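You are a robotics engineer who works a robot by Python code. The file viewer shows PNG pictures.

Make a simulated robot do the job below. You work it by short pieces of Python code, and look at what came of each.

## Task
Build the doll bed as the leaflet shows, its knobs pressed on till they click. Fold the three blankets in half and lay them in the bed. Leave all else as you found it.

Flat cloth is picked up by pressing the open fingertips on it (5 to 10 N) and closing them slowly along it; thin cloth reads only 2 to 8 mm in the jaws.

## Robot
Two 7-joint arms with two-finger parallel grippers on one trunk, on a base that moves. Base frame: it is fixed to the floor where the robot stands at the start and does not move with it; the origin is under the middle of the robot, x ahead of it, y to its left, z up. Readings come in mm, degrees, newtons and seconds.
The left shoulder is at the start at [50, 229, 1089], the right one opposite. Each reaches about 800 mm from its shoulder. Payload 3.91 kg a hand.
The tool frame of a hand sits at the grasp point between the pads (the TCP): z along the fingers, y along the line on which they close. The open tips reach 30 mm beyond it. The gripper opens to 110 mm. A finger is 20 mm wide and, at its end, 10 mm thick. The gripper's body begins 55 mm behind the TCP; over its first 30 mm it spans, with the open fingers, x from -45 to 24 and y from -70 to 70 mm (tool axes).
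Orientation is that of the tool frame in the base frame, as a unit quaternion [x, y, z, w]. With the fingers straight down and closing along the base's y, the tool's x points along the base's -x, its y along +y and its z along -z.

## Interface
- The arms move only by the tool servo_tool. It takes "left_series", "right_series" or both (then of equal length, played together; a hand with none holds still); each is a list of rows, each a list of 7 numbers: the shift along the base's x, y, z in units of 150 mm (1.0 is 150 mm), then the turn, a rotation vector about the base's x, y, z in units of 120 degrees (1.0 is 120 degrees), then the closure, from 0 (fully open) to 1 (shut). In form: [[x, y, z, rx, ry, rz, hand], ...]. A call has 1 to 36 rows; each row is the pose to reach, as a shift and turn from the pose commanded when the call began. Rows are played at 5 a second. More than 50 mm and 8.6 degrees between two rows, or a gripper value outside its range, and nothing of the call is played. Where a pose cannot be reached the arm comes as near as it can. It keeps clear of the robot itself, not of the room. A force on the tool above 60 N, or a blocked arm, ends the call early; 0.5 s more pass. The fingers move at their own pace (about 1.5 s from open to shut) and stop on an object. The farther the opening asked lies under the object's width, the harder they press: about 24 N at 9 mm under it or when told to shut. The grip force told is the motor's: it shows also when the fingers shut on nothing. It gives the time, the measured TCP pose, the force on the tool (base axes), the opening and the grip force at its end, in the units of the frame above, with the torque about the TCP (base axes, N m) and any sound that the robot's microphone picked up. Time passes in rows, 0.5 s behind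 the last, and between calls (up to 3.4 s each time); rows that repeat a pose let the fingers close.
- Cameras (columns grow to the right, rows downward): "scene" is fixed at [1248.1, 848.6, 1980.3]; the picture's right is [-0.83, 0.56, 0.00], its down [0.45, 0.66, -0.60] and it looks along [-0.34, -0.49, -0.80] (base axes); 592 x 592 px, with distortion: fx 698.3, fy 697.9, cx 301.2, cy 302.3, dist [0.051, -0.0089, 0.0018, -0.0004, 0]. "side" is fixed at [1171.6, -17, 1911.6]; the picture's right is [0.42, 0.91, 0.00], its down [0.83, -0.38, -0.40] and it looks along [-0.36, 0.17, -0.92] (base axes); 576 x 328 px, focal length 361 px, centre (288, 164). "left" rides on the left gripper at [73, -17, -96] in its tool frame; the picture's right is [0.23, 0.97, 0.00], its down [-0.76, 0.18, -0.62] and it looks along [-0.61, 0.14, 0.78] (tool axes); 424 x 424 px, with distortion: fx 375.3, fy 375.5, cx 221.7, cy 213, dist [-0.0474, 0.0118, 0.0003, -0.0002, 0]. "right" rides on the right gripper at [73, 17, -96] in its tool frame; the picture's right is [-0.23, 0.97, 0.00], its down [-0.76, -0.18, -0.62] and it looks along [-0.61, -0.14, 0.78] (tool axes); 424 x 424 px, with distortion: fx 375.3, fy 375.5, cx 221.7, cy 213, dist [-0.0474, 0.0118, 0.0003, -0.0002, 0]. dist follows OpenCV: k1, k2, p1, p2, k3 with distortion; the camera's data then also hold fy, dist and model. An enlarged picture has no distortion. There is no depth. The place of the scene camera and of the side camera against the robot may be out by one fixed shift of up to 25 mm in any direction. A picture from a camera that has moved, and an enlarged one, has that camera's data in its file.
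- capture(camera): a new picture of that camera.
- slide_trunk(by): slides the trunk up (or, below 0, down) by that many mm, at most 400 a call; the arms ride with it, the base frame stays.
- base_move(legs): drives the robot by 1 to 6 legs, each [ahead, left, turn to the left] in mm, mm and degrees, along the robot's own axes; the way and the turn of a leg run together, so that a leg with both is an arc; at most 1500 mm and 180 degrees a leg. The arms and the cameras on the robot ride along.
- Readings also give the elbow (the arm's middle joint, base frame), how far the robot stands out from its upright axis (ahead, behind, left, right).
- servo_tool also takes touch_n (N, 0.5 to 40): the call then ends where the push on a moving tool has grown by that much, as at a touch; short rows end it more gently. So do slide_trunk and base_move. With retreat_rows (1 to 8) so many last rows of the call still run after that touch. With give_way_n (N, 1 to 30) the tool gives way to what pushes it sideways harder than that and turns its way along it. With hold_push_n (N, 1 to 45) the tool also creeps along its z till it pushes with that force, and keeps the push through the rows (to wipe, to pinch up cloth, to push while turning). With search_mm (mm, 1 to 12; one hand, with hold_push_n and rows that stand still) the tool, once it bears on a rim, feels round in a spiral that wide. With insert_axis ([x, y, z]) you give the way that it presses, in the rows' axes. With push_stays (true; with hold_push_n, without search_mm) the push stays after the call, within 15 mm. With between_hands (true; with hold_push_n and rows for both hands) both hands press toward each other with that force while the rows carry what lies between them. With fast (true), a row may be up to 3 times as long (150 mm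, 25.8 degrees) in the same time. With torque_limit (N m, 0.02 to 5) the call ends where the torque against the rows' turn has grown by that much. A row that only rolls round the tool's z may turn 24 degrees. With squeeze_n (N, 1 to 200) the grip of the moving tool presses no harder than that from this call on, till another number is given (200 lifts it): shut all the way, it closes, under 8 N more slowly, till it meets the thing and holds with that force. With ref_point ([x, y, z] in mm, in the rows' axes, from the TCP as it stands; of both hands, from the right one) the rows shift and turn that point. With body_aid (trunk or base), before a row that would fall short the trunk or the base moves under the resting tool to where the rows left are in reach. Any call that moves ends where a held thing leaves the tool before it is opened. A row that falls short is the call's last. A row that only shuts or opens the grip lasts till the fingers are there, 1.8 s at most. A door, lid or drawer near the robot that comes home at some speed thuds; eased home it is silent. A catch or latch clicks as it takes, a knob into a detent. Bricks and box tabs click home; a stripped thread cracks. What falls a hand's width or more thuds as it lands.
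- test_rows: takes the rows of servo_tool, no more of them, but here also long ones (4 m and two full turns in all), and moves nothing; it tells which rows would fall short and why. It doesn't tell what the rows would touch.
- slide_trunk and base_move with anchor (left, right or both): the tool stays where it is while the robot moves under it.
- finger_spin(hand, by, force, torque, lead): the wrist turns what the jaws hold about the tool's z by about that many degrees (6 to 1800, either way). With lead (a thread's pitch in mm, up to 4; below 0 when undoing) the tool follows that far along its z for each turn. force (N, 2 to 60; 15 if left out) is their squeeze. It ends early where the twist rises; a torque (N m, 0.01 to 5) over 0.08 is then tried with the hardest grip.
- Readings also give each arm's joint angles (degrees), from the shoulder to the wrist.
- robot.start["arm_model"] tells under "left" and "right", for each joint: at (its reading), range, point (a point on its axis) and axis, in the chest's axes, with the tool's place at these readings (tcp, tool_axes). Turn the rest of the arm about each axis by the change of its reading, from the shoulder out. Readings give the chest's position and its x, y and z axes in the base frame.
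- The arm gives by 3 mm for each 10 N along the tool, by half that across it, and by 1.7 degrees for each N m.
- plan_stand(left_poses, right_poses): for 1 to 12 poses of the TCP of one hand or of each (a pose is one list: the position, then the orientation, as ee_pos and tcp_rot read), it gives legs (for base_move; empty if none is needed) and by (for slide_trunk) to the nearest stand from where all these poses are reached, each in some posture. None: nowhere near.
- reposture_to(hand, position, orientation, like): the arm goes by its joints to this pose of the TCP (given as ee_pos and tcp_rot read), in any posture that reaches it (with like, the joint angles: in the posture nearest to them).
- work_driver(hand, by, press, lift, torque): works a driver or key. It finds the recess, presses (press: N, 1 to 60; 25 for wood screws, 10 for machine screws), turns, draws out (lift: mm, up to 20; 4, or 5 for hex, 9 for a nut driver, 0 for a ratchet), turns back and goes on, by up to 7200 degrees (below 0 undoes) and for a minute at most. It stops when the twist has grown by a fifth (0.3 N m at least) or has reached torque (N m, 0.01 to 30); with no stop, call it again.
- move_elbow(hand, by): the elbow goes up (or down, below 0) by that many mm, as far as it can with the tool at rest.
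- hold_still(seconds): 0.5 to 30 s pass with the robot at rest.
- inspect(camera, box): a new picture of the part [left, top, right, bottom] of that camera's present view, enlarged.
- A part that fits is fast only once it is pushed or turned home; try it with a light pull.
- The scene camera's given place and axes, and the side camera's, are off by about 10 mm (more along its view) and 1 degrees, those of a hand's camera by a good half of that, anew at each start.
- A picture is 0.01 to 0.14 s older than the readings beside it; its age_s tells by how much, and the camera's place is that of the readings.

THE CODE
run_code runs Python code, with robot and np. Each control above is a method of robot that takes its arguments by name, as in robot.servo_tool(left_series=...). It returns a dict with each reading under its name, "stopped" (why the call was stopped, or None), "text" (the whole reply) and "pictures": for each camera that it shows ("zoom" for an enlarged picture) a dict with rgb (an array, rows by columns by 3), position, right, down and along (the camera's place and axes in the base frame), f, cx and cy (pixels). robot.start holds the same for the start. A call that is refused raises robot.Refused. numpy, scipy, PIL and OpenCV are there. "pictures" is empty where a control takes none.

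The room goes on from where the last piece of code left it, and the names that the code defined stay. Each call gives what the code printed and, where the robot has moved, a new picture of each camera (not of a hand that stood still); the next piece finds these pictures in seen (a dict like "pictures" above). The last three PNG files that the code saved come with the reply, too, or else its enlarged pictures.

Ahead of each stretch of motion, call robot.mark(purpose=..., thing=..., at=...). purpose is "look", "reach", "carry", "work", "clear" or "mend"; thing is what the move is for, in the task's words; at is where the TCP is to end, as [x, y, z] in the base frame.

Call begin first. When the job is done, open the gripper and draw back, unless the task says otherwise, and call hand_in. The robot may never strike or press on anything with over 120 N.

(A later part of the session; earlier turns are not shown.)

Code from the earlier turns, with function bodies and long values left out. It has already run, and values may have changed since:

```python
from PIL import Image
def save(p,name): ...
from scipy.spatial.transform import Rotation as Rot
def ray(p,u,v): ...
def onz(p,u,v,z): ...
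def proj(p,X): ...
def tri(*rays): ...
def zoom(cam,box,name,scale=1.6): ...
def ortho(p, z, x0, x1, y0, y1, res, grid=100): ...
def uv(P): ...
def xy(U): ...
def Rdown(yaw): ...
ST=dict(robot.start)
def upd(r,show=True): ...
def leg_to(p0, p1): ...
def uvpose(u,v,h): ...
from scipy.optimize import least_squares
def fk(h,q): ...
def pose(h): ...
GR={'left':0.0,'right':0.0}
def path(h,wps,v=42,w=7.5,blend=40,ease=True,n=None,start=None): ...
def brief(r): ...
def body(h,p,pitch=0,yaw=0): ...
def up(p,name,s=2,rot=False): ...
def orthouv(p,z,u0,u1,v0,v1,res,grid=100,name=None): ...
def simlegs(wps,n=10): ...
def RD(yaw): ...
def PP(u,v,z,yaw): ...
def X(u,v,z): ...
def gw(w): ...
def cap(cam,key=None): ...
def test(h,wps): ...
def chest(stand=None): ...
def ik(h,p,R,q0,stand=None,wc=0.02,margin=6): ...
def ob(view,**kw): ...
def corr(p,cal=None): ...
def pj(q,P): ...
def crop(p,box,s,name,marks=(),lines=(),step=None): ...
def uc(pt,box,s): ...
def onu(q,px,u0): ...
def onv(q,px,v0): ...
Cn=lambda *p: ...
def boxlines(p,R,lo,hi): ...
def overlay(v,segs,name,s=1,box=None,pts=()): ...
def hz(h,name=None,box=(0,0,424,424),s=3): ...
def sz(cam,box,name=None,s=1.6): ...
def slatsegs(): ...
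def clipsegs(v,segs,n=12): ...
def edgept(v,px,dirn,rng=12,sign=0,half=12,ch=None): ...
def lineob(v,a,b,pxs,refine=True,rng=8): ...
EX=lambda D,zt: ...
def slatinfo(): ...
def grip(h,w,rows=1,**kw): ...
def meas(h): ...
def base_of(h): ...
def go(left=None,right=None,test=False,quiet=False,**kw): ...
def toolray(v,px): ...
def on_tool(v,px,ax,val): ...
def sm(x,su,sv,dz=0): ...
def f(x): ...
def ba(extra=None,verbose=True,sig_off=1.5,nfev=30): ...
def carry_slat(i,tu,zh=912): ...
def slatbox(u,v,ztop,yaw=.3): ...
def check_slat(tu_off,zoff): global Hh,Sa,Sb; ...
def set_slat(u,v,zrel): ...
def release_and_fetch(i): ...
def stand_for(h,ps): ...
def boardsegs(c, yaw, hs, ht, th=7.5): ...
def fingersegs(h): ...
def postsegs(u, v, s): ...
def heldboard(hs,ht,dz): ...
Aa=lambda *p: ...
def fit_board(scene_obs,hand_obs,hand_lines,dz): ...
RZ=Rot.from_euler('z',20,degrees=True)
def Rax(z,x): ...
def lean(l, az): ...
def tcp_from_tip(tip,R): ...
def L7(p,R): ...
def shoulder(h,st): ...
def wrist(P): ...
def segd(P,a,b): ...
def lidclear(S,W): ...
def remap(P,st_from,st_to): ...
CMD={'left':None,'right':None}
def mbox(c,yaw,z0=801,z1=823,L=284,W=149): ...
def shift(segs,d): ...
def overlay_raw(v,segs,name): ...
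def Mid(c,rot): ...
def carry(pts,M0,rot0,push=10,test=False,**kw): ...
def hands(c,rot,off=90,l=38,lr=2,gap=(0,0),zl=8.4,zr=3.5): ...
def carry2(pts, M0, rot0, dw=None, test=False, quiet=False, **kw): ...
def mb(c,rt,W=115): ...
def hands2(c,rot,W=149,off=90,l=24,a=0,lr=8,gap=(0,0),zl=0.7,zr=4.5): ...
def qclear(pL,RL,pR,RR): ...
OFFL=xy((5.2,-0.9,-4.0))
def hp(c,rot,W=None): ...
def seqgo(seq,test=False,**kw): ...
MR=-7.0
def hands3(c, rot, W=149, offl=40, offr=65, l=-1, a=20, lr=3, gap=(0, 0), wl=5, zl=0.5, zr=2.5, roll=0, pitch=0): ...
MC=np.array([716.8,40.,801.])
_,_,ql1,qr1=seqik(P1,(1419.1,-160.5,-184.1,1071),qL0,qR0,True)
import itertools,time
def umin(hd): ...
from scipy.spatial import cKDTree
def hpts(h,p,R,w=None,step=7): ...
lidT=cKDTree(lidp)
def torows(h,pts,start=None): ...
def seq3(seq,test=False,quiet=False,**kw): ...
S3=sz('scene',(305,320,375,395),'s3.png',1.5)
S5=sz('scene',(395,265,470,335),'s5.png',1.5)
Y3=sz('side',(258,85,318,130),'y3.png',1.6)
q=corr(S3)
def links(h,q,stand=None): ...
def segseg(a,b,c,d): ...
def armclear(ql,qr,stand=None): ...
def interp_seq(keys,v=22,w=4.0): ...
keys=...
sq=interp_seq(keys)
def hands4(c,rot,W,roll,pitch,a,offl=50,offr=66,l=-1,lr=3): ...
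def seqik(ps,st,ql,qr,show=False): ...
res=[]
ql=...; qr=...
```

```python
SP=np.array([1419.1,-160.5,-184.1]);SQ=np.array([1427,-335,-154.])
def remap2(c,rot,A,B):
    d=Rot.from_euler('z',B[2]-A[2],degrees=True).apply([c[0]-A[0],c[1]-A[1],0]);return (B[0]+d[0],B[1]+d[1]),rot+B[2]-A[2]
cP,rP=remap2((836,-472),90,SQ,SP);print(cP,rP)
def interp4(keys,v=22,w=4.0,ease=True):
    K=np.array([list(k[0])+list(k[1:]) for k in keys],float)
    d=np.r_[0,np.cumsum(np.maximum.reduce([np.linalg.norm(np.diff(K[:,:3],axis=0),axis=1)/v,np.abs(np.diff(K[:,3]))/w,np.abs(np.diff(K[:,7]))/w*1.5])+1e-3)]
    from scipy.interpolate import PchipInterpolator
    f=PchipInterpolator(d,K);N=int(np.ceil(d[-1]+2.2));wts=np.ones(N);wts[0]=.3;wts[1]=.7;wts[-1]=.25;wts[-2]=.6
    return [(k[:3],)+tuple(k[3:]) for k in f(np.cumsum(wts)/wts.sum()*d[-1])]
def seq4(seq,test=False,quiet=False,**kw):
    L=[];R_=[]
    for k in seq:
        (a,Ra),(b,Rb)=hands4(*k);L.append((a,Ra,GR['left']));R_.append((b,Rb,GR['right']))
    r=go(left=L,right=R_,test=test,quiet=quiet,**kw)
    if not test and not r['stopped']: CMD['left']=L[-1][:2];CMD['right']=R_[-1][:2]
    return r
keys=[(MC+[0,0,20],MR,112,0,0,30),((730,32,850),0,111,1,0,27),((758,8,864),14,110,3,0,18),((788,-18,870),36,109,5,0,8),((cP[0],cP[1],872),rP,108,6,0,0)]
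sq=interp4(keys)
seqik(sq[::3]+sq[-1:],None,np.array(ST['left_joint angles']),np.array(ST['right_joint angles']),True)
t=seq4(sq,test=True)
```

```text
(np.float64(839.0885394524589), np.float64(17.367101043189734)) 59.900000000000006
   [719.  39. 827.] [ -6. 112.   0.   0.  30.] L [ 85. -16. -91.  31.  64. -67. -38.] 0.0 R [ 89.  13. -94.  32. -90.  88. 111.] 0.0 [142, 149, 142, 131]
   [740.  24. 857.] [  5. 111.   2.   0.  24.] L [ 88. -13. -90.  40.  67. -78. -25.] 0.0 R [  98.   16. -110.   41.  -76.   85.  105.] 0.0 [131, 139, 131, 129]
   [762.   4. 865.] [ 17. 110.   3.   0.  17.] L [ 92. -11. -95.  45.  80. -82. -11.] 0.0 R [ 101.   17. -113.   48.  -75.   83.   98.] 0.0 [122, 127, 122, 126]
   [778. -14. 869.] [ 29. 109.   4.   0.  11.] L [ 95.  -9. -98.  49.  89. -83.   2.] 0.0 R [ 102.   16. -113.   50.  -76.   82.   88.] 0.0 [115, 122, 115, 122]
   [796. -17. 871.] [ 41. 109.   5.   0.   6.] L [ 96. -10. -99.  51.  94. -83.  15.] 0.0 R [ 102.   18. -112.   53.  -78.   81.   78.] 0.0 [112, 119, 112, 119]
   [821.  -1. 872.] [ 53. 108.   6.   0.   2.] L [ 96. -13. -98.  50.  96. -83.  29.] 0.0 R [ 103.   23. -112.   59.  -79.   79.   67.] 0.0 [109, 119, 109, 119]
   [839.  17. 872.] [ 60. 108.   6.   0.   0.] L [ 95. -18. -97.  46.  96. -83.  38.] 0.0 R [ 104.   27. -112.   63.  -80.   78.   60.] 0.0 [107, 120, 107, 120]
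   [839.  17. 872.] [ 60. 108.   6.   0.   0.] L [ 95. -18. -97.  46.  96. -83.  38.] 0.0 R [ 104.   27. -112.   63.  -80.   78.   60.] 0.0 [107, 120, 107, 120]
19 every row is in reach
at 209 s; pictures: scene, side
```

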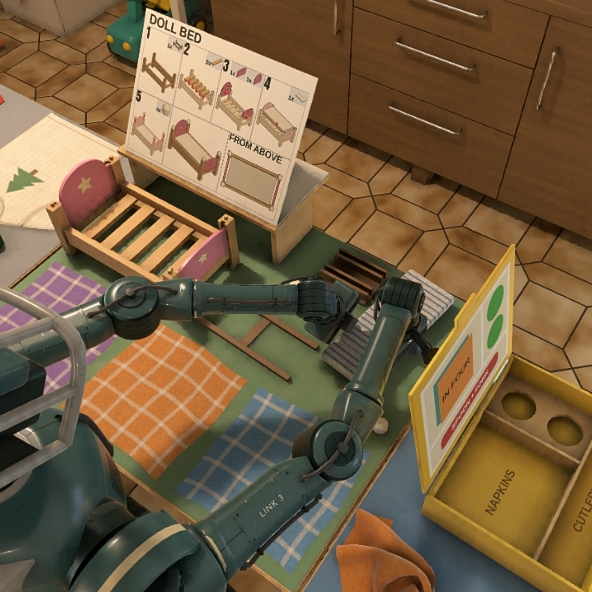

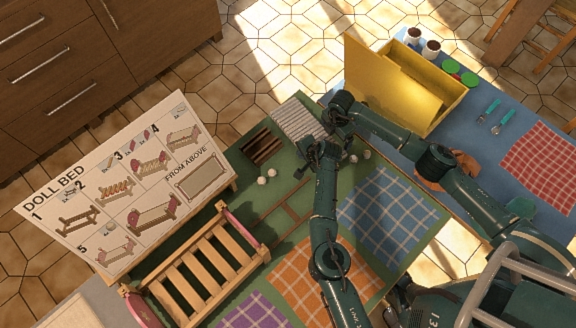

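```python
SQ=np.array([1427,-315,-156.])
cP,rP=remap2((836,-472),90,SQ,SP);print(cP,rP)
print(seqik([((832,-498.5,884),90,108,7,-3,0),((832,-498.5,884),90,152,7,-3,0)],tuple(SQ)+(1090,),ql1,qr1,True)[:3])
keys=[(MC+[0,0,20],MR,112,0,0,30),((730,32,850),0,111,1,0,27),((757,10,864),14,110,3,0,18),((790,-10,870),37,109,5,0,8),((cP[0],cP[1],872),rP,108,7,0,0)]
sq=interp4(keys)
_,_,_,qle,qre=seqik(sq[::4]+sq[-1:],None,np.array(ST['left_joint angles']),np.array(ST['right_joint angles']),True)
PR,_=links('right',qre);print('lid',lidT.query(PR[3]+(PR[5]-PR[3])*np.linspace(0,1,20)[:,None])[0].min())
t=seq4(sq,test=True)
if 'every row' in t['text']:
    seq4(sq)
    def mb4(k,W=None):
        c,rt,W_,ro,pi=k[:5];R=RZ*Rot.from_euler('z',rt,degrees=True)*Rot.from_euler('y',pi,degrees=True)*Rot.from_euler('x',ro,degrees=True);W=W or W_
        return boxlines(X(*c),R,(-144,-W/2,0),(144,W/2,22))
    MY=sz('side',(245,110,375,225),None,1.6)
    MS=sz('scene',(230,230,430,430),None,1.6)
    for V,nm in((MY,'my.png'),(MS,'ms.png')): overlay(V,mb4(sq[-1])+shift(fingersegs('left'),-OFFL)+fingersegs('right'),nm)
```

```text
(np.float64(823.8141568321108), np.float64(-20.625896164102613)) 61.900000000000006
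   [ 832. -498.  884.] [ 90 108   7  -3   0] L [ 94.  -5. -95.  56.  95. -81.  37.] 0.0 R [ 101.   11. -112.   45.  -78.   80.   56.] 0.0 [105, 121, 105, 121]
   [ 832. -498.  884.] [ 90 152   7  -3   0] L [ 94.  -1. -94.  65.  93. -81.  42.] 0.0 R [  98.    7. -111.   33.  -78.   82.   48.] 0.0 [127, 164, 127, 164]
(np.float64(0.0), 33, 105)
   [719.  39. 827.] [ -6. 112.   0.   0.  30.] L [ 85. -16. -91.  31.  64. -66. -39.] 0.0 R [ 87.  13. -88.  32. -95.  90. 111.] 0.0 [142, 149, 142, 131]
   [747.  18. 861.] [  8. 110.   2.   0.  22.] L [ 89. -13. -90.  41.  70. -80. -21.] 0.0 R [  97.   16. -107.   44.  -79.   86.  103.] 0.0 [128, 135, 128, 128]
   [772.  -0. 867.] [ 24. 110.   4.   0.  13.] L [ 94. -11. -97.  46.  85. -83.  -4.] 0.0 R [ 101.   17. -113.   50.  -76.   83.   92.] 0.0 [117, 124, 117, 124]
   [793. -11. 870.] [ 39. 109.   5.   0.   7.] L [ 96. -11. -99.  49.  93. -84.  13.] 0.0 R [ 102.   18. -112.   53.  -78.   81.   79.] 0.0 [111, 120, 111, 120]
   [814. -19. 872.] [ 55. 108.   6.   0.   2.] L [ 96. -10. -98.  53.  95. -83.  32.] 0.0 R [ 103.   19. -112.   56.  -79.   79.   65.] 0.0 [108, 119, 108, 119]
   [824. -21. 872.] [ 62. 108.   7.   0.  -0.] L [ 95. -10. -97.  54.  95. -82.  40.] 0.0 R [ 103.   20. -111.   57.  -80.   78.   59.] 0.0 [106, 120, 106, 120]
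lid 72.30792040133396
20 every row is in reach
t=213.1 stopped=None
 left uv[913.4  -8.9 893.7] zax[-0.091, 0.036, -0.995] yax[-0.47, -0.883, 0.011] F[ 2.5 -3.  -1. ] T[0.0, -0.12, 0.03] w4.1 gf0.1 q[ 91 -10 -90  54  87 -87  41] elb[1059.5 -287.7 1079.1]
 right uv[802.7  67.3 912.2] zax[-0.158, 0.086, -0.984] yax[0.469, 0.883, 0.001] F[-2.7  2.5  0.3] T[0.1, 0.07, 0.07] w100.3 gf0.8 q[  82   19  -66   57 -118   98   56] elb[1096.5  179.8 1037.1]
 base uv[1419.1 -160.5] hd -184.1 chest z 1072
 left joints allow a turn about the tool's z of: [210.0, -130.0] | right joints allow a turn about the tool's z of: [120.0, -230.0] | stops so far: 1
at 213 s; pictures: scene, right, left, side, my.png, ms.png
```

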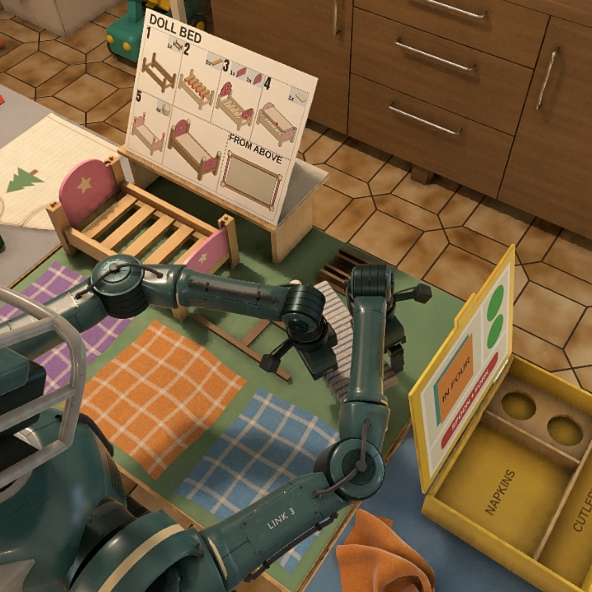

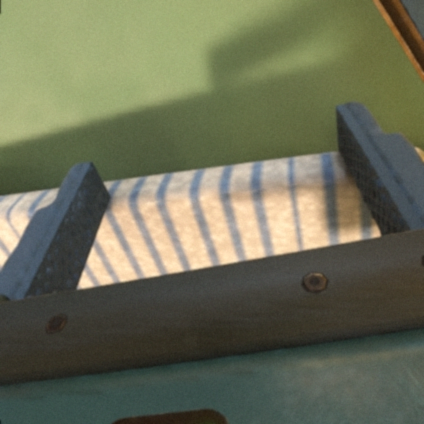

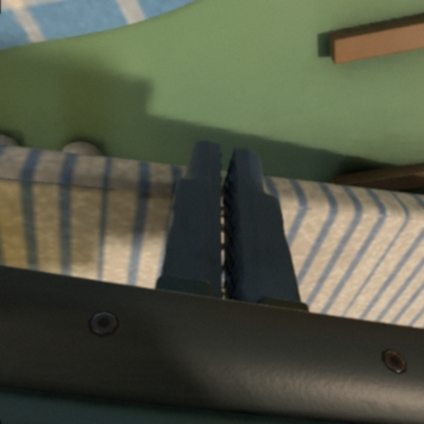

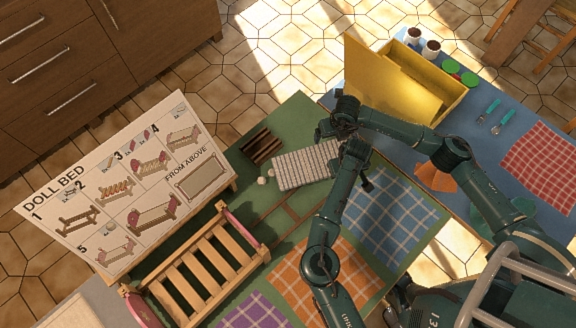

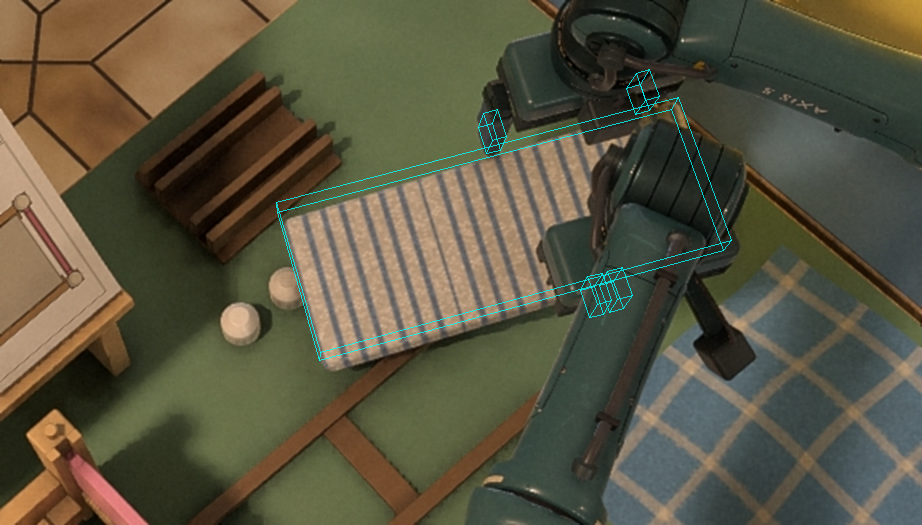

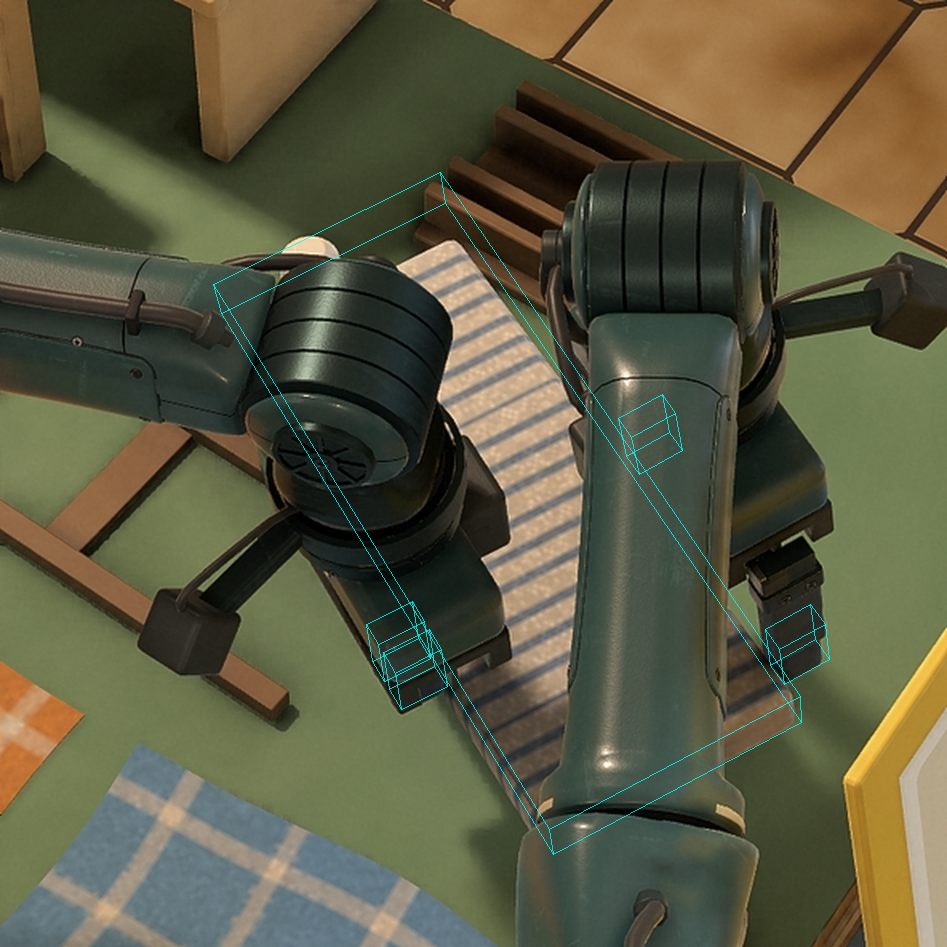

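```python
HR=hz('right',None,s=2);HL=hz('left',None,s=2)
S5=sz('scene',(300,270,360,330),'s5.png',1.4)
Y3=sz('side',(262,150,312,195),'y3.png',1.6)
overlay(HR,mb4(sq[-1])+fingersegs('right'),'hr.png')
```

```text
at 213 s; pictures: s5.png, y3.png, hr.png
```

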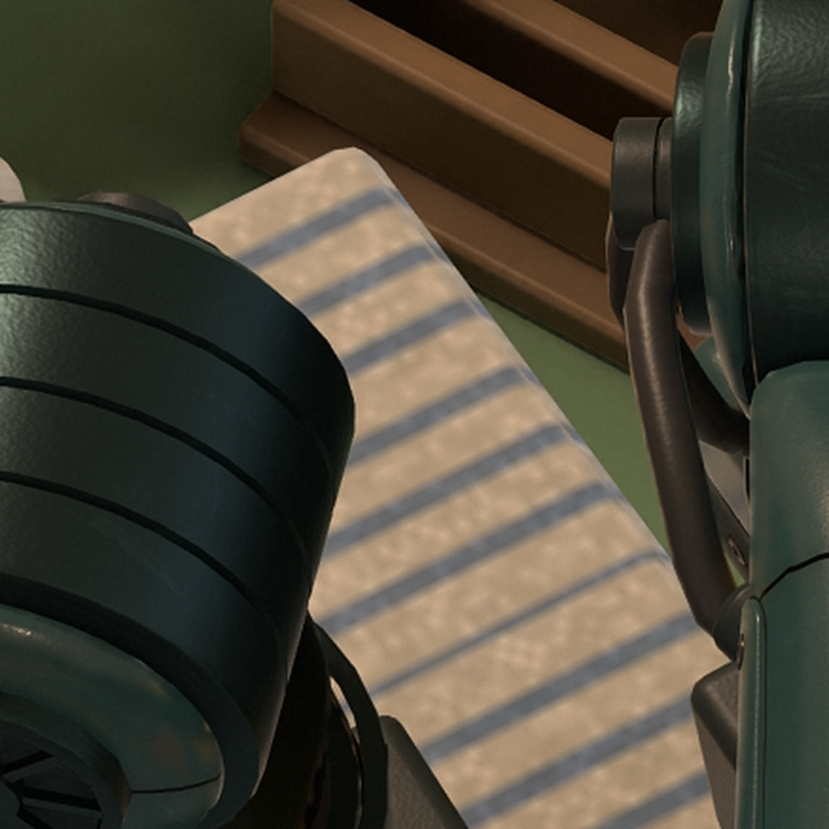

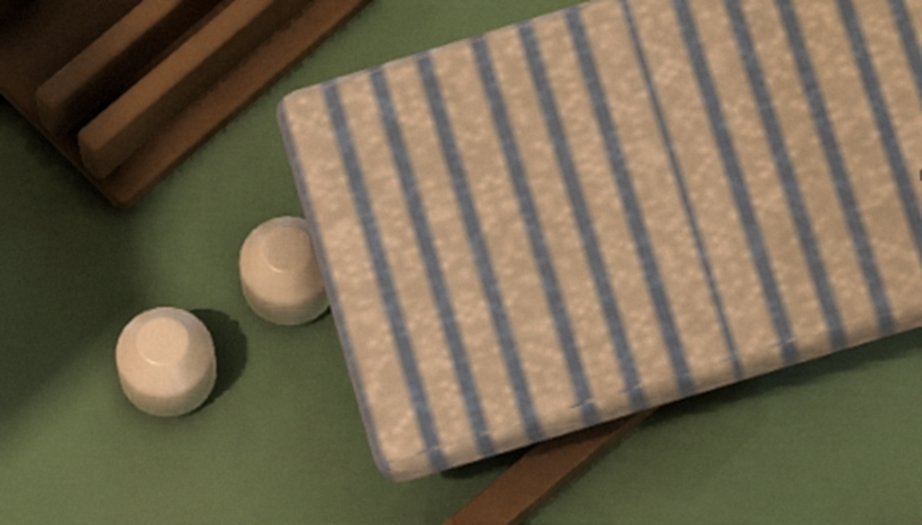

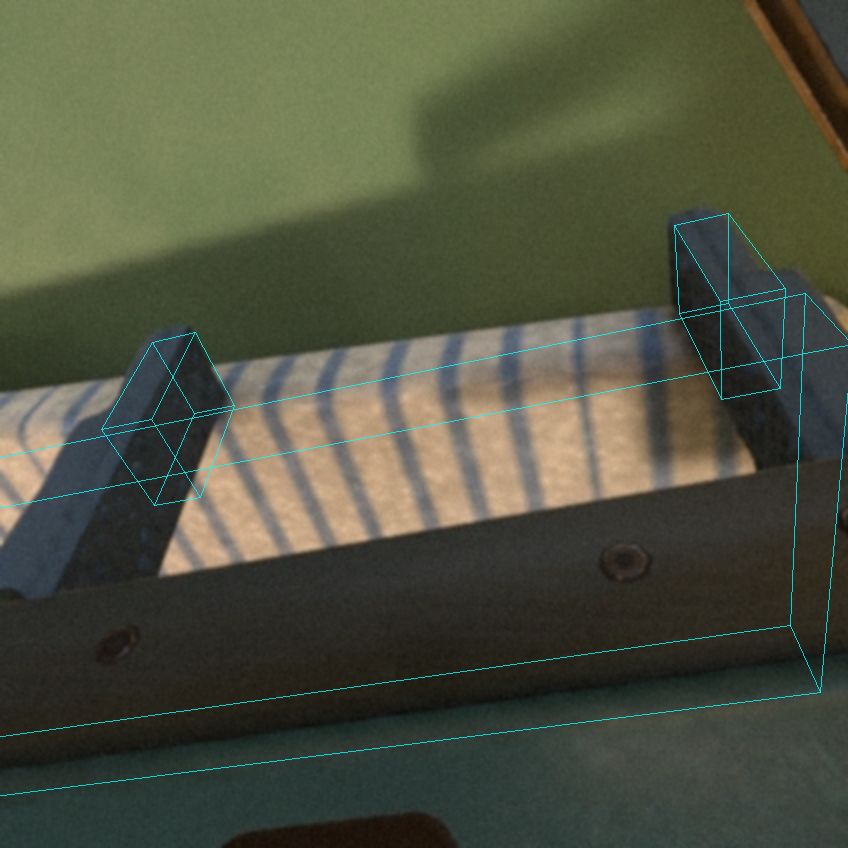

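```python
c,rt,W_,ro,pi=sq[-1][:5];Rm_=RZ*Rot.from_euler('z',rt,degrees=True)*Rot.from_euler('y',pi,degrees=True)*Rot.from_euler('x',ro,degrees=True)
loc=lambda P:Rm_.inv().apply(P-X(*c)).round(1)
for nm,A_,ps,B_,py in [('stripe1 +v top far',S5,(390,193),Y3,(329,88)),('thin stripe +v',S5,(655,555),Y3,(627,2)),('far +v top',S5,(355,150),Y3,(282,98))]:
    P,e=tri(ray(corr(A_),*ps),ray(corr(B_),*py));print(nm,uv(P),e,loc(P))
def onplane(v,p,P0,n):
    o,d=ray(corr(v),*p);return o+d*((P0-o)@n)/(d@n)
pr,Rr=pose('right');P0=pr+Rr.apply([-10,0,0]);n=Rr.apply([1,0,0])
for nm,p in [('bottom a',(20,390)),('bottom b',(240,362)),('bottom c',(450,333)),('bottom d',(660,308)),('top a',(25,440)),('top b',(270,405)),('top c',(450,385)),('top d',(660,365))]:
    P=onplane(HR,p,P0,n);print(nm,loc(P),Rr.inv().apply(P-pr).round(1))
Image.fromarray(HL['rgb']).save('hl.png')
```

```text
stripe1 +v top far [ 718.2 -106.2  862.9] [0.6, 0.6] [-125.2   51.4  -15.5]
thin stripe +v [759.9 -34.2 875. ] [1.1, 1.1] [-42.   50.   -3.1]
far +v top [ 710.8 -116.6  858.8] [0.2, 0.2] [-137.9   52.5  -19.8]
bottom a [-53.3  57.6 -27.8] [ -10.  -121.    59.7]
bottom b [ 14.5  57.2 -17.2] [-10.  -53.2  49.2]
bottom c [68.6 56.9 -9.7] [-10.    0.9  41.7]
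bottom d [114.8  56.6  -1.7] [-10.   47.1  33.8]
top a [-38.7  56.2  -2. ] [ -10.  -106.4   33.9]
top b [26.8 56.   4.7] [-10.  -40.9  27.3]
top c [68.4 55.7 11. ] [-10.    0.7  21. ]
top d [110.1  55.4  18.5] [-10.   42.4  13.6]
at 213 s; pictures: hl.png
```

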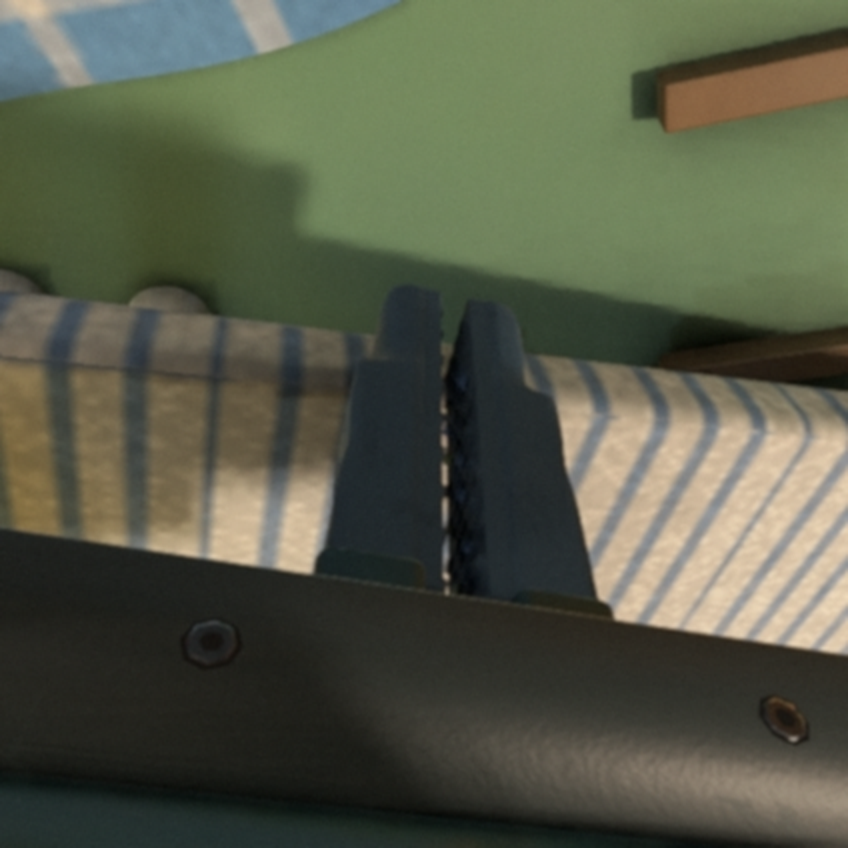

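```python
pl,Rl=pose('left');plt=pl-OFFL;P0=pl+Rl.apply([-10,0,0]);n=Rl.apply([1,0,0])
def rawray(v,p):
    d=np.array(v['right'])*(p[0]-v['cx'])/v['f']+np.array(v['down'])*(p[1]-v['cy'])/v['f']+np.array(v['along']);return np.array(v['position'],float),d/np.linalg.norm(d)
for nm,p in [('bottom a',(30,294)),('bottom b',(300,326)),('bottom c',(620,362)),('bottom d',(830,390)),('top a',(30,360)),('top b',(300,388)),('top c',(620,422)),('top d',(830,440))]:
    o,d=rawray(HL,p);P=o+d*((P0-o)@n)/(d@n);print(nm,loc(P-OFFL),Rl.inv().apply(P-pl).round(1))
q=corr(Y3)
for z in (850,857,864): print(z,[ (uv(onz(q,*p,z)).round(1).tolist(),loc(onz(q,*p,z)).tolist()) for p in((430,450),(733,356))])
```

```text
bottom a [129.1 -55.6   5.1] [-10.  -78.5  27.6]
bottom b [ 79.3 -55.8  -1.6] [-10.  -28.9  34.9]
bottom c [  6.8 -56.  -12.2] [-10.   43.5  46.3]
bottom d [-50.8 -56.2 -18.5] [-10.  101.   53.3]
top a [121.1 -55.1  24.9] [-10.  -70.3   8. ]
top b [ 76.4 -55.2  19.3] [-10.  -25.7  14. ]
top c [ 11.9 -55.5  11.6] [-10.   38.7  22.4]
top d [-40.2 -55.7   3.8] [-10.   90.7  30.8]
850 [([809.5, -156.6, 850.0], [-126.7, -53.7, -15.6]), ([846.9, -80.0, 850.0], [-41.5, -50.7, -15.9])]
857 [([811.3, -158.4, 857.0], [-127.4, -55.3, -8.3]), ([848.6, -82.3, 857.0], [-42.8, -52.4, -8.7])]
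864 [([813.2, -160.2, 864.0], [-128.1, -56.9, -1.1]), ([850.2, -84.6, 864.0], [-44.0, -54.0, -1.4])]
at 213 s; pictures: none, as the robot has not moved
```

```python
c0=np.array([cP[0],cP[1],872.]);c1=c0+[30,12,0]
keys=[(c0,rP,108,7,0,0),(c0+[24,10,-6],rP,107,6,0,0),(c1+[0,0,-24],rP,106,5,-1,0),(c1+[0,0,-39],rP,105,4,-8,0)]
sq=interp4(keys,v=9)
print(len(sq))
t=seq4(sq,test=True)
if 'every row' in t['text']:
    robot.mark(purpose='mend',thing='mattress',at=[float(x) for x in hands4(*sq[-1])[1][0]])
    seq4(sq)
    KCUR=sq[-1]
    MY=sz('side',(245,110,375,225),None,1.6);overlay(MY,mb4(sq[-1]),'my.png')
    HR=hz('right',None,s=2);overlay(HR,mb4(sq[-1])+fingersegs('right'),'hr.png')
    HL=hz('left',None,s=2);overlay_raw(HL,shift(mb4(sq[-1]),OFFL)+fingersegs('left'),'hl.png')
def frel(k):
    R=RZ*Rot.from_euler('z',k[1],degrees=True)*Rot.from_euler('y',k[4],degrees=True)*Rot.from_euler('x',k[3],degrees=True)
    print('F rel L',R.inv().apply(ST['left_ft_force']).round(1),'R',R.inv().apply(ST['right_ft_force']).round(1),'Tz R',R.inv().apply(ST['right_wrist_torque']).round(2))
frel(KCUR)
```

```text
9
9 every row is in reach
t=215.3 stopped=None
 left uv[938.2   0.4 866.7] zax[0.016, 0.144, -0.99] yax[-0.466, -0.875, -0.134] F[ 1.3 -0.6 -0.1] T[-0.02, 0.04, 0.01] w4.1 gf0.0 q[ 87  -7 -88  59  90 -83  42] elb[1055. -303. 1055.]
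 right uv[829.9  72.9 880.1] zax[-0.05, 0.178, -0.983] yax[0.465, 0.875, 0.135] F[-0.8  0.5  1.7] T[-0.07, -0.04, -0.02] w100.1 gf0.0 q[  79   20  -69   60 -118  102   58] elb[1099.7  182.8 1023.2]
 base uv[1419.1 -160.5] hd -184.1 chest z 1071
 left joints allow a turn about the tool's z of: [210.0, -130.0] | right joints allow a turn about the tool's z of: [120.0, -230.0] | stops so far: 1
F rel L [ 0.1 -1.4 -0. ] R [0.3 1.  1.6] Tz R [-0.1  0.1 -0. ]
at 216 s; pictures: scene, right, left, side, my.png, hr.png, hl.png
```

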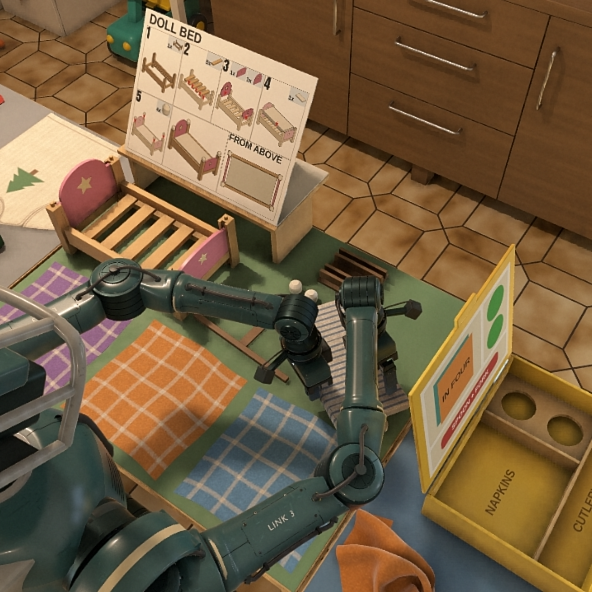

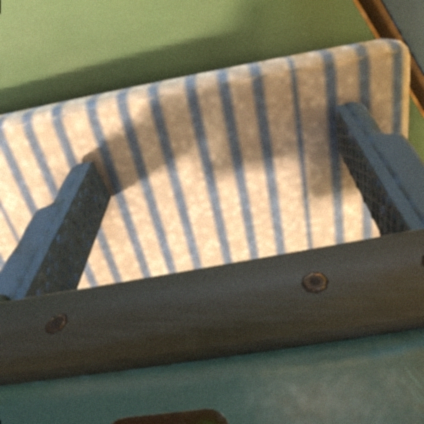

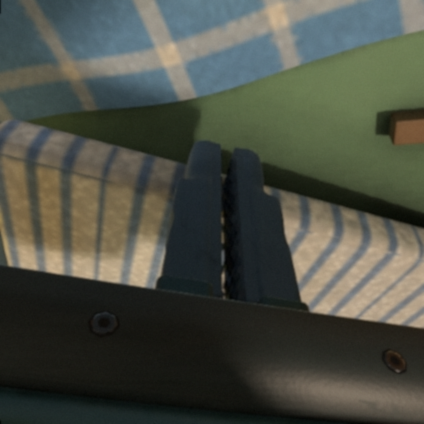

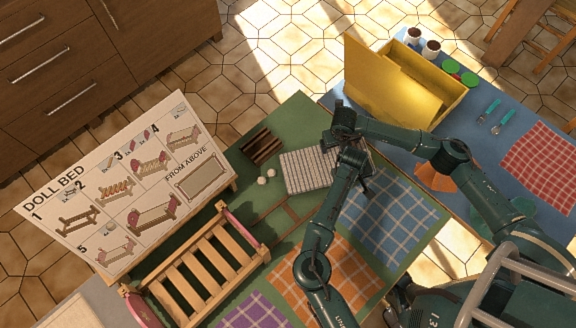

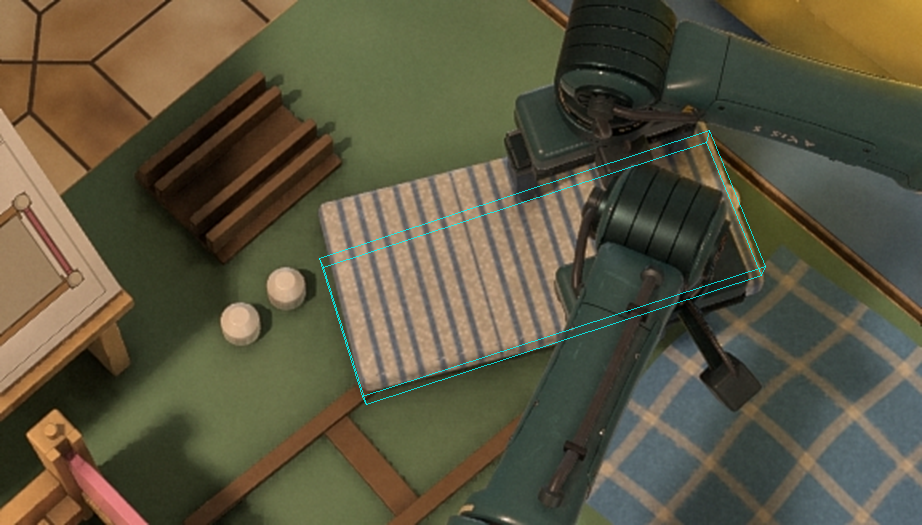

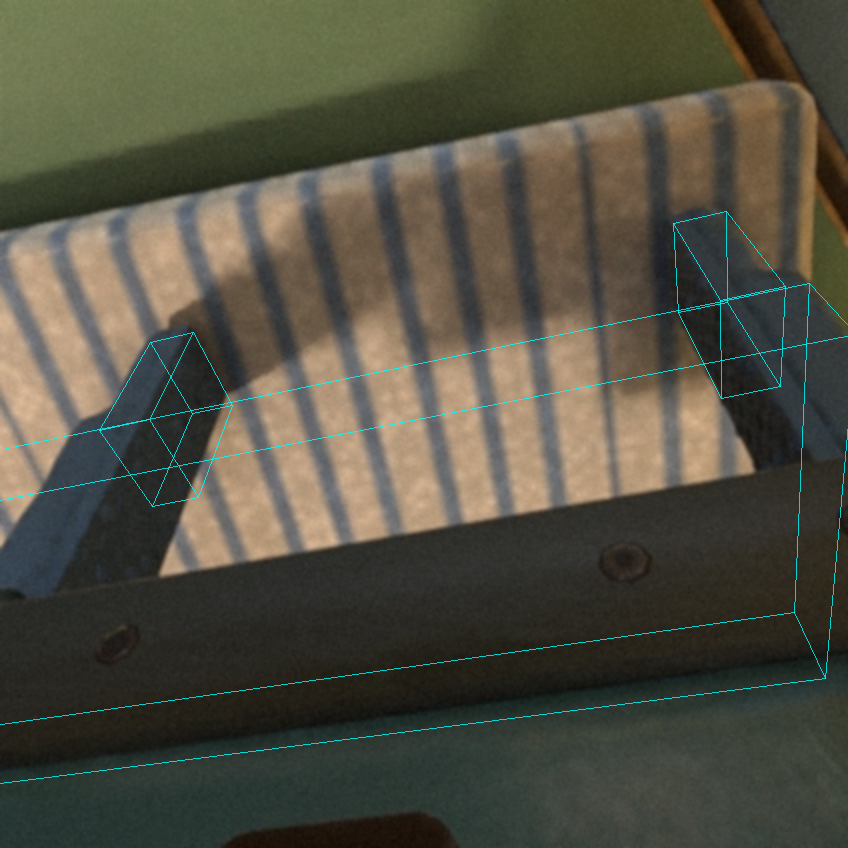

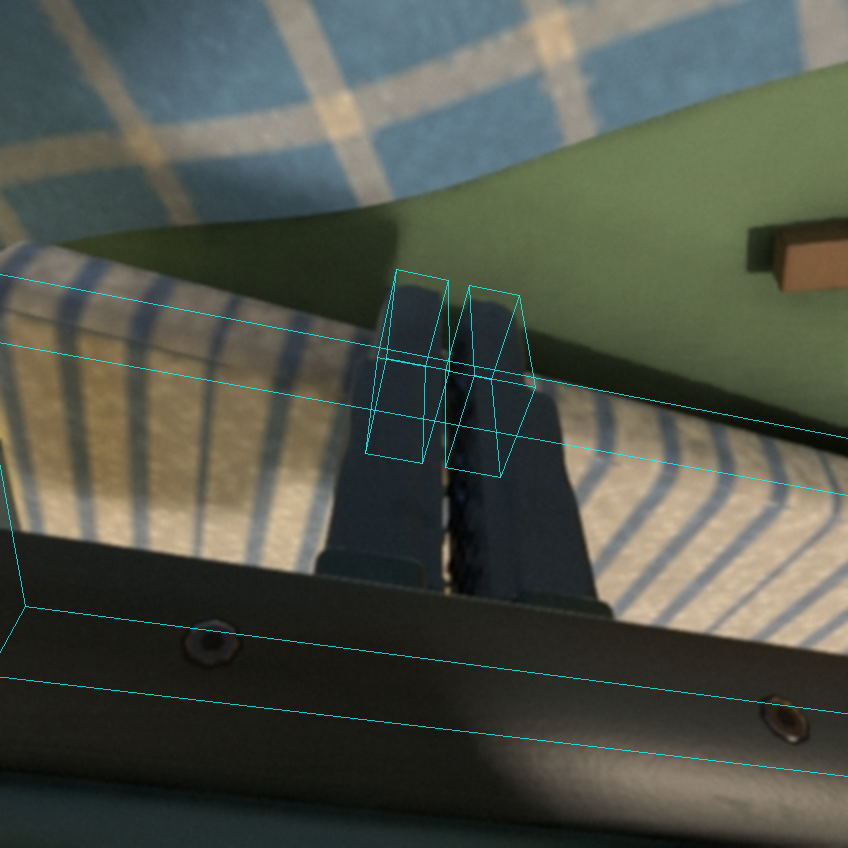

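```python
S5=sz('scene',(300,285,420,435),'s5.png',1.6)
Y3=sz('side',(270,120,375,200),'y3.png',1.6)
S6=sz('scene',(355,375,420,440),'s6.png',1.4)
```

```text
at 216 s; pictures: s5.png, y3.png, s6.png
```

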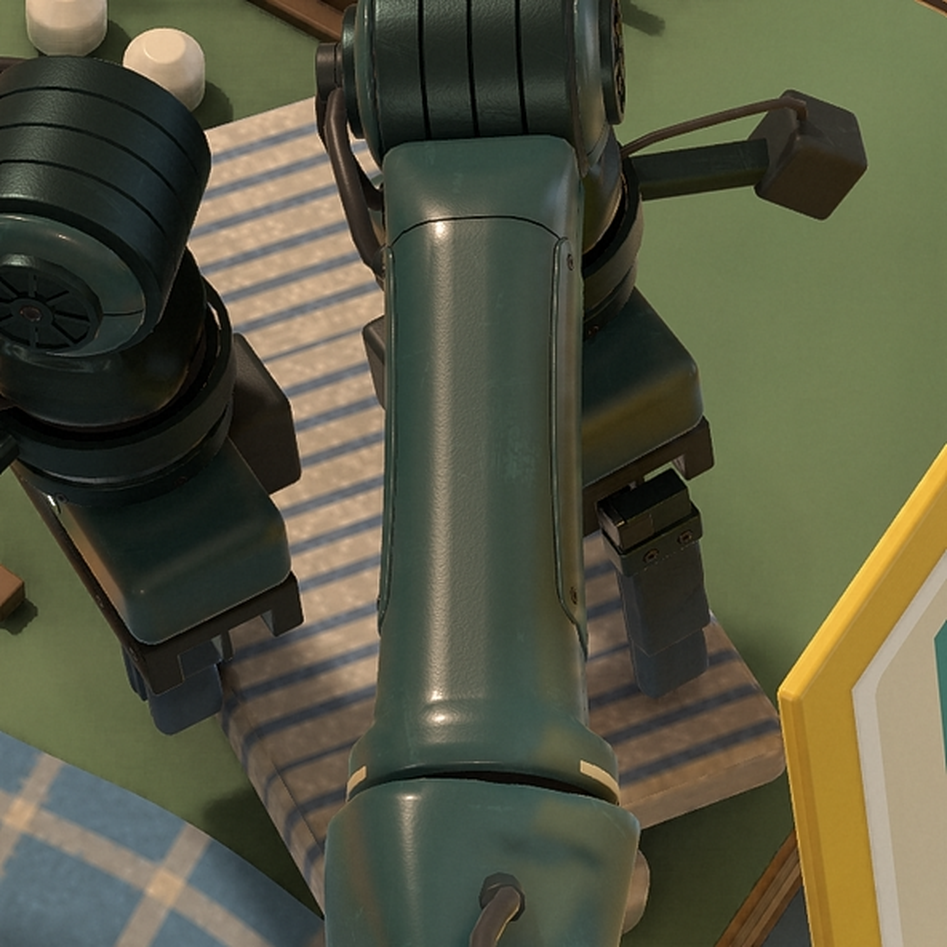

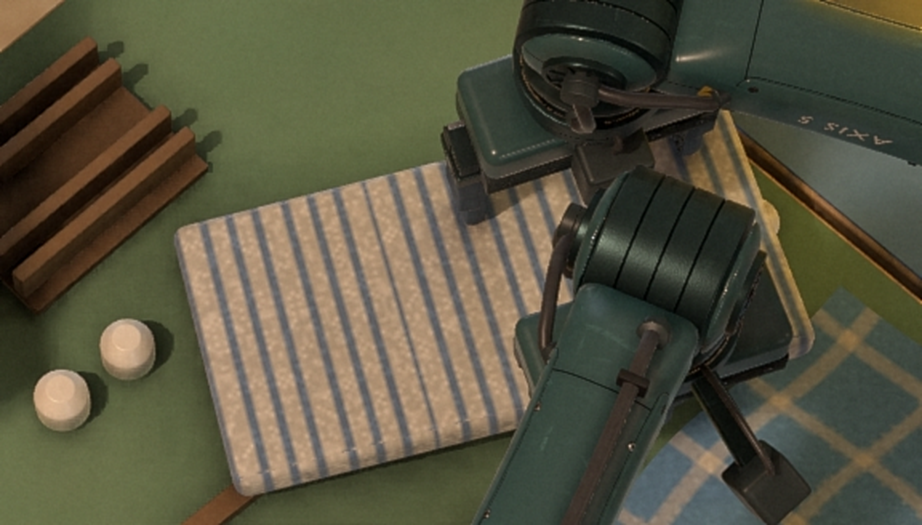

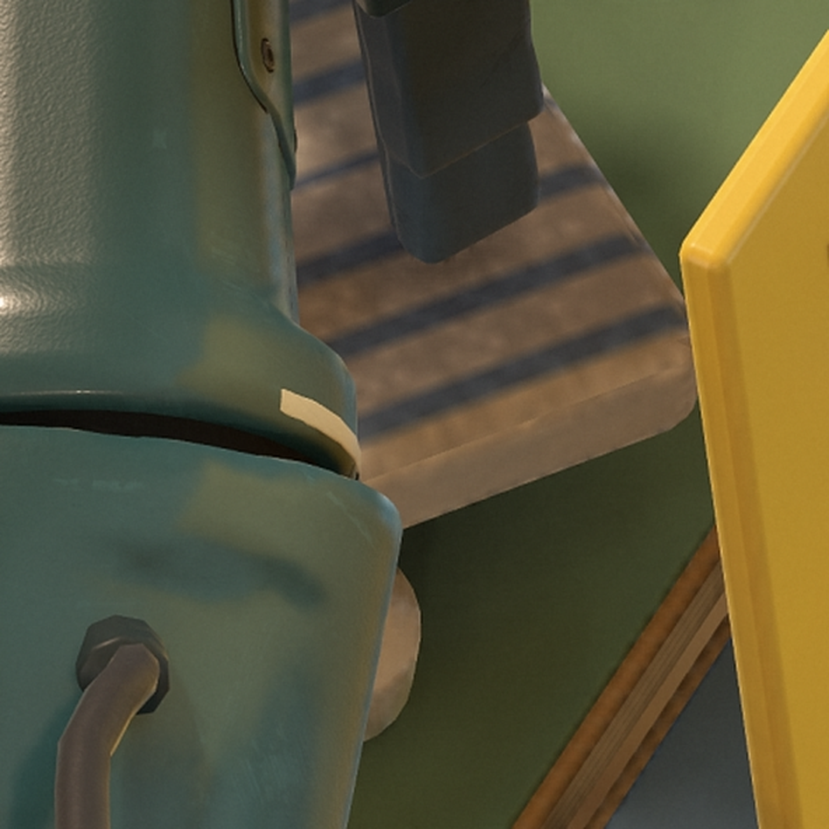

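```python
def mframe(x): return X(*x[:3]),RZ*Rot.from_euler('z',x[3],degrees=True)*Rot.from_euler('y',x[4],degrees=True)*Rot.from_euler('x',x[5],degrees=True)
def mfit(obs,x0,L=285,fixW=None):
    # obs: (ray, axis 'x' or 'y', sign of the other coordinate, z level)
    def f(x):
        p,R=mframe(x);W=fixW or x[6];o_=[]
        for (o,d),ax,sg,z in obs:
            if ax=='x': A=p+R.apply([0,sg*(W/2-1.3),z]);e=R.apply([1,0,0])
            else: A=p+R.apply([sg*(L/2-1.3),0,z]);e=R.apply([0,1,0])
            n=np.cross(d,e);n/=np.linalg.norm(n);o_.append((A-o)@n)
        return np.r_[o_,0.01*(x-x0)]
    s=least_squares(f,x0);return s.x,s.fun[:len(obs)].round(1)
ry=lambda v,p:ray(corr(v),*p)
obs=[(ry(Y3,p),'x',1,20.7) for p in((200,222),(320,192),(440,163))]+[(ry(Y3,p),'y',-1,20.7) for p in((180,255),(205,365),(231,470))]+[(ry(Y3,p),'x',-1,1.3) for p in((270,490),(390,461),(505,434))]
obs+=[(ry(Y3,p),'y',1,1.3) for p in((738,135),(790,275),(810,330))]
obs+=[(ry(S6,p),'x',1,20.7) for p in((552,98),(620,198),(678,288))]+[(ry(S6,p),'y',1,1.3) for p in((410,527),(540,478),(660,435))]
obs+=[(ry(S5,p),'y',-1,20.7) for p in((215,127),(310,100))]+[(ry(S5,p),'x',-1,1.3) for p in((228,735),(300,870))]
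obs+=[(ry(HR,p),'x',1,1.3) for p in((30,226),(400,152),(740,84))]
x,e=mfit(obs,np.array([845,5,818,62,-6,0,149.]));print(x.round(1),e)
def mseg(x,L=285):
    p,R=mframe(x);return boxlines(p,R,(-L/2,-x[6]/2,0),(L/2,x[6]/2,22))
p,R=mframe(x)
for a in(-142,142):
    for b in(-x[6]/2,x[6]/2): print(a,round(b),uv(p+R.apply([a,b,0])).round(1))
for k in((884.5,86,825.5),(902.5,132,825.5)): print('knob rel',R.inv().apply(X(*k)-p).round(1))
for h in('left','right'):
    pp,RR_=pose(h);pp=pp-(OFFL if h=='left' else 0);w=ST[h+'_width']/2
    print(h,[R.inv().apply(pp+RR_.apply([-10,y,30])-p).round(1).tolist() for y in(-w-5,w+5)])
overlay(Y3,mseg(x),'y3.png');overlay(S5,mseg(x),'s5.png');XM=x
```

```text
[841.5   3.8 824.3  58.8  -6.1 -13.3 157.3] [-0.8 -1.2 -2.1  1.5  2.3  2.1  0.5 -0.4 -1.6 -6.8 -2.3 -0.5 -2.2 -2.  -2.2 -1.5  0.4  1.8  0.5  3.4  1.1  0.3  2.6  2.8  3. ]
-142 -79 [ 832.8 -158.3  827.3]
-142 79 [703.8 -75.6 791.3]
142 -79 [979.2  83.2 857.3]
142 79 [850.3 165.9 821.4]
knob rel [92.2  7.7 -7. ]
knob rel [140.6  17.2 -10.1]
left [[57.2, -68.3, -3.6], [43.2, -69.0, -4.2]]
right [[4.9, 31.9, 25.2], [114.8, 37.2, 29.8]]
at 216 s; pictures: y3.png, s5.png
```

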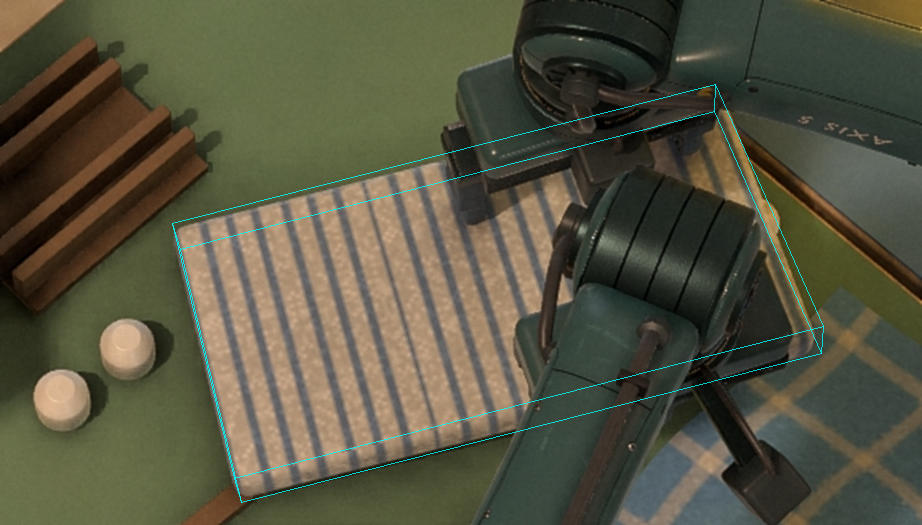

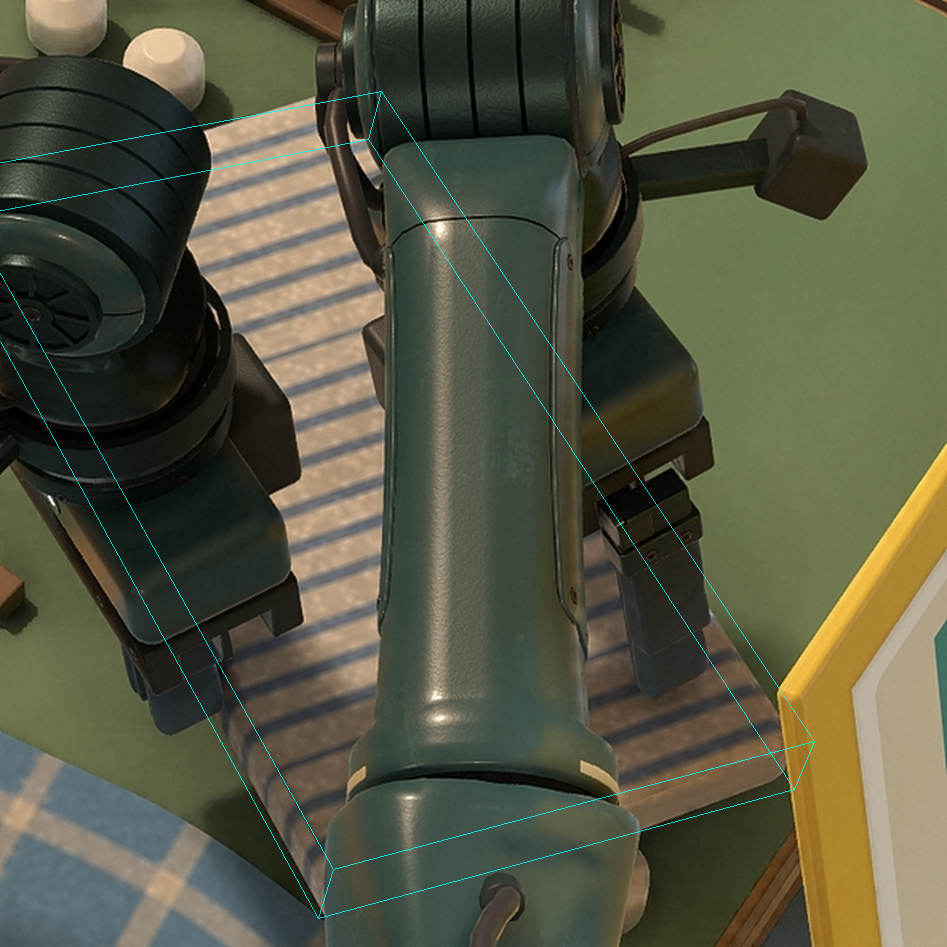

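```python
def sil(o,d,p,R,hs,r=4.5):
    ol=R.inv().apply(o-p)-[0,0,hs[2]];dl=R.inv().apply(d);t0=-(ol@dl)
    t=t0+np.linspace(-260,260,1041);P=ol+t[:,None]*dl;q=np.abs(P)-(np.array(hs)-r)
    return (np.linalg.norm(np.maximum(q,0),axis=1)+np.minimum(q.max(1),0)).min()-r
def sfit(rays,x0,wW=0.01,H=11):
    def f(x):
        p,R=mframe(x);return np.r_[[sil(o,d,p,R,(x[7]/2,x[6]/2,H)) for o,d in rays],0.01*(x[:6]-x0[:6]),wW*(x[6]-x0[6]),0.3*(x[7]-x0[7])]
    s=least_squares(f,x0,diff_step=1e-4,x_scale=[1,1,1,.3,.3,.3,1,1]);return s.x,s.fun[:len(rays)].round(1)
x,e=sfit([o[0] for o in obs],np.array([843,3,820,59,-6,-6,146.,284]));print(x.round(1),e)
def mreport(x):
    p,R=mframe(x)
    for a in(-142,142):
        for b in(-x[6]/2,x[6]/2): print(a,round(b),uv(p+R.apply([a,b,0])).round(1))
    for k in((884.5,86,825.5),(902.5,132,825.5)): print('knob rel',R.inv().apply(X(*k)-p).round(1))
    for h in('left','right'):
        pp,RR_=pose(h);pp=pp-(OFFL if h=='left' else 0);w=ST[h+'_width']/2
        print(h,[R.inv().apply(pp+RR_.apply([-10,y,30])-p).round(1).tolist() for y in(-w-5,w+5)])
mreport(x);overlay(Y3,mseg(x,x[7]),'y3.png');overlay(S5,mseg(x,x[7]),'s5.png');XM=x
```

```text
[839.    4.6 817.7  58.9  -5.1  -7.2 149.6 285.5] [-0.7 -0.9 -1.4 -1.3 -0.   0.2 -0.6  0.1  1.1  2.8  0.4 -0.6 -1.1 -0.8 -0.9 -0.4 -1.  -1.3  0.7  1.  -0.6  0.1  1.9  1.6  1.4]
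-142 -75 [ 829.1 -155.6  814.4]
-142 75 [702.9 -77.5 795.8]
142 -75 [975.2  86.7 839.6]
142 75 [848.9 164.7 821. ]
knob rel [93.5  3.1 -0.1]
knob rel [142.   11.9  -3.3]
left [[58.0, -71.9, 10.8], [44.0, -72.6, 10.1]]
right [[5.9, 31.1, 27.9], [115.7, 36.3, 33.8]]
at 216 s; pictures: y3.png, s5.png
```

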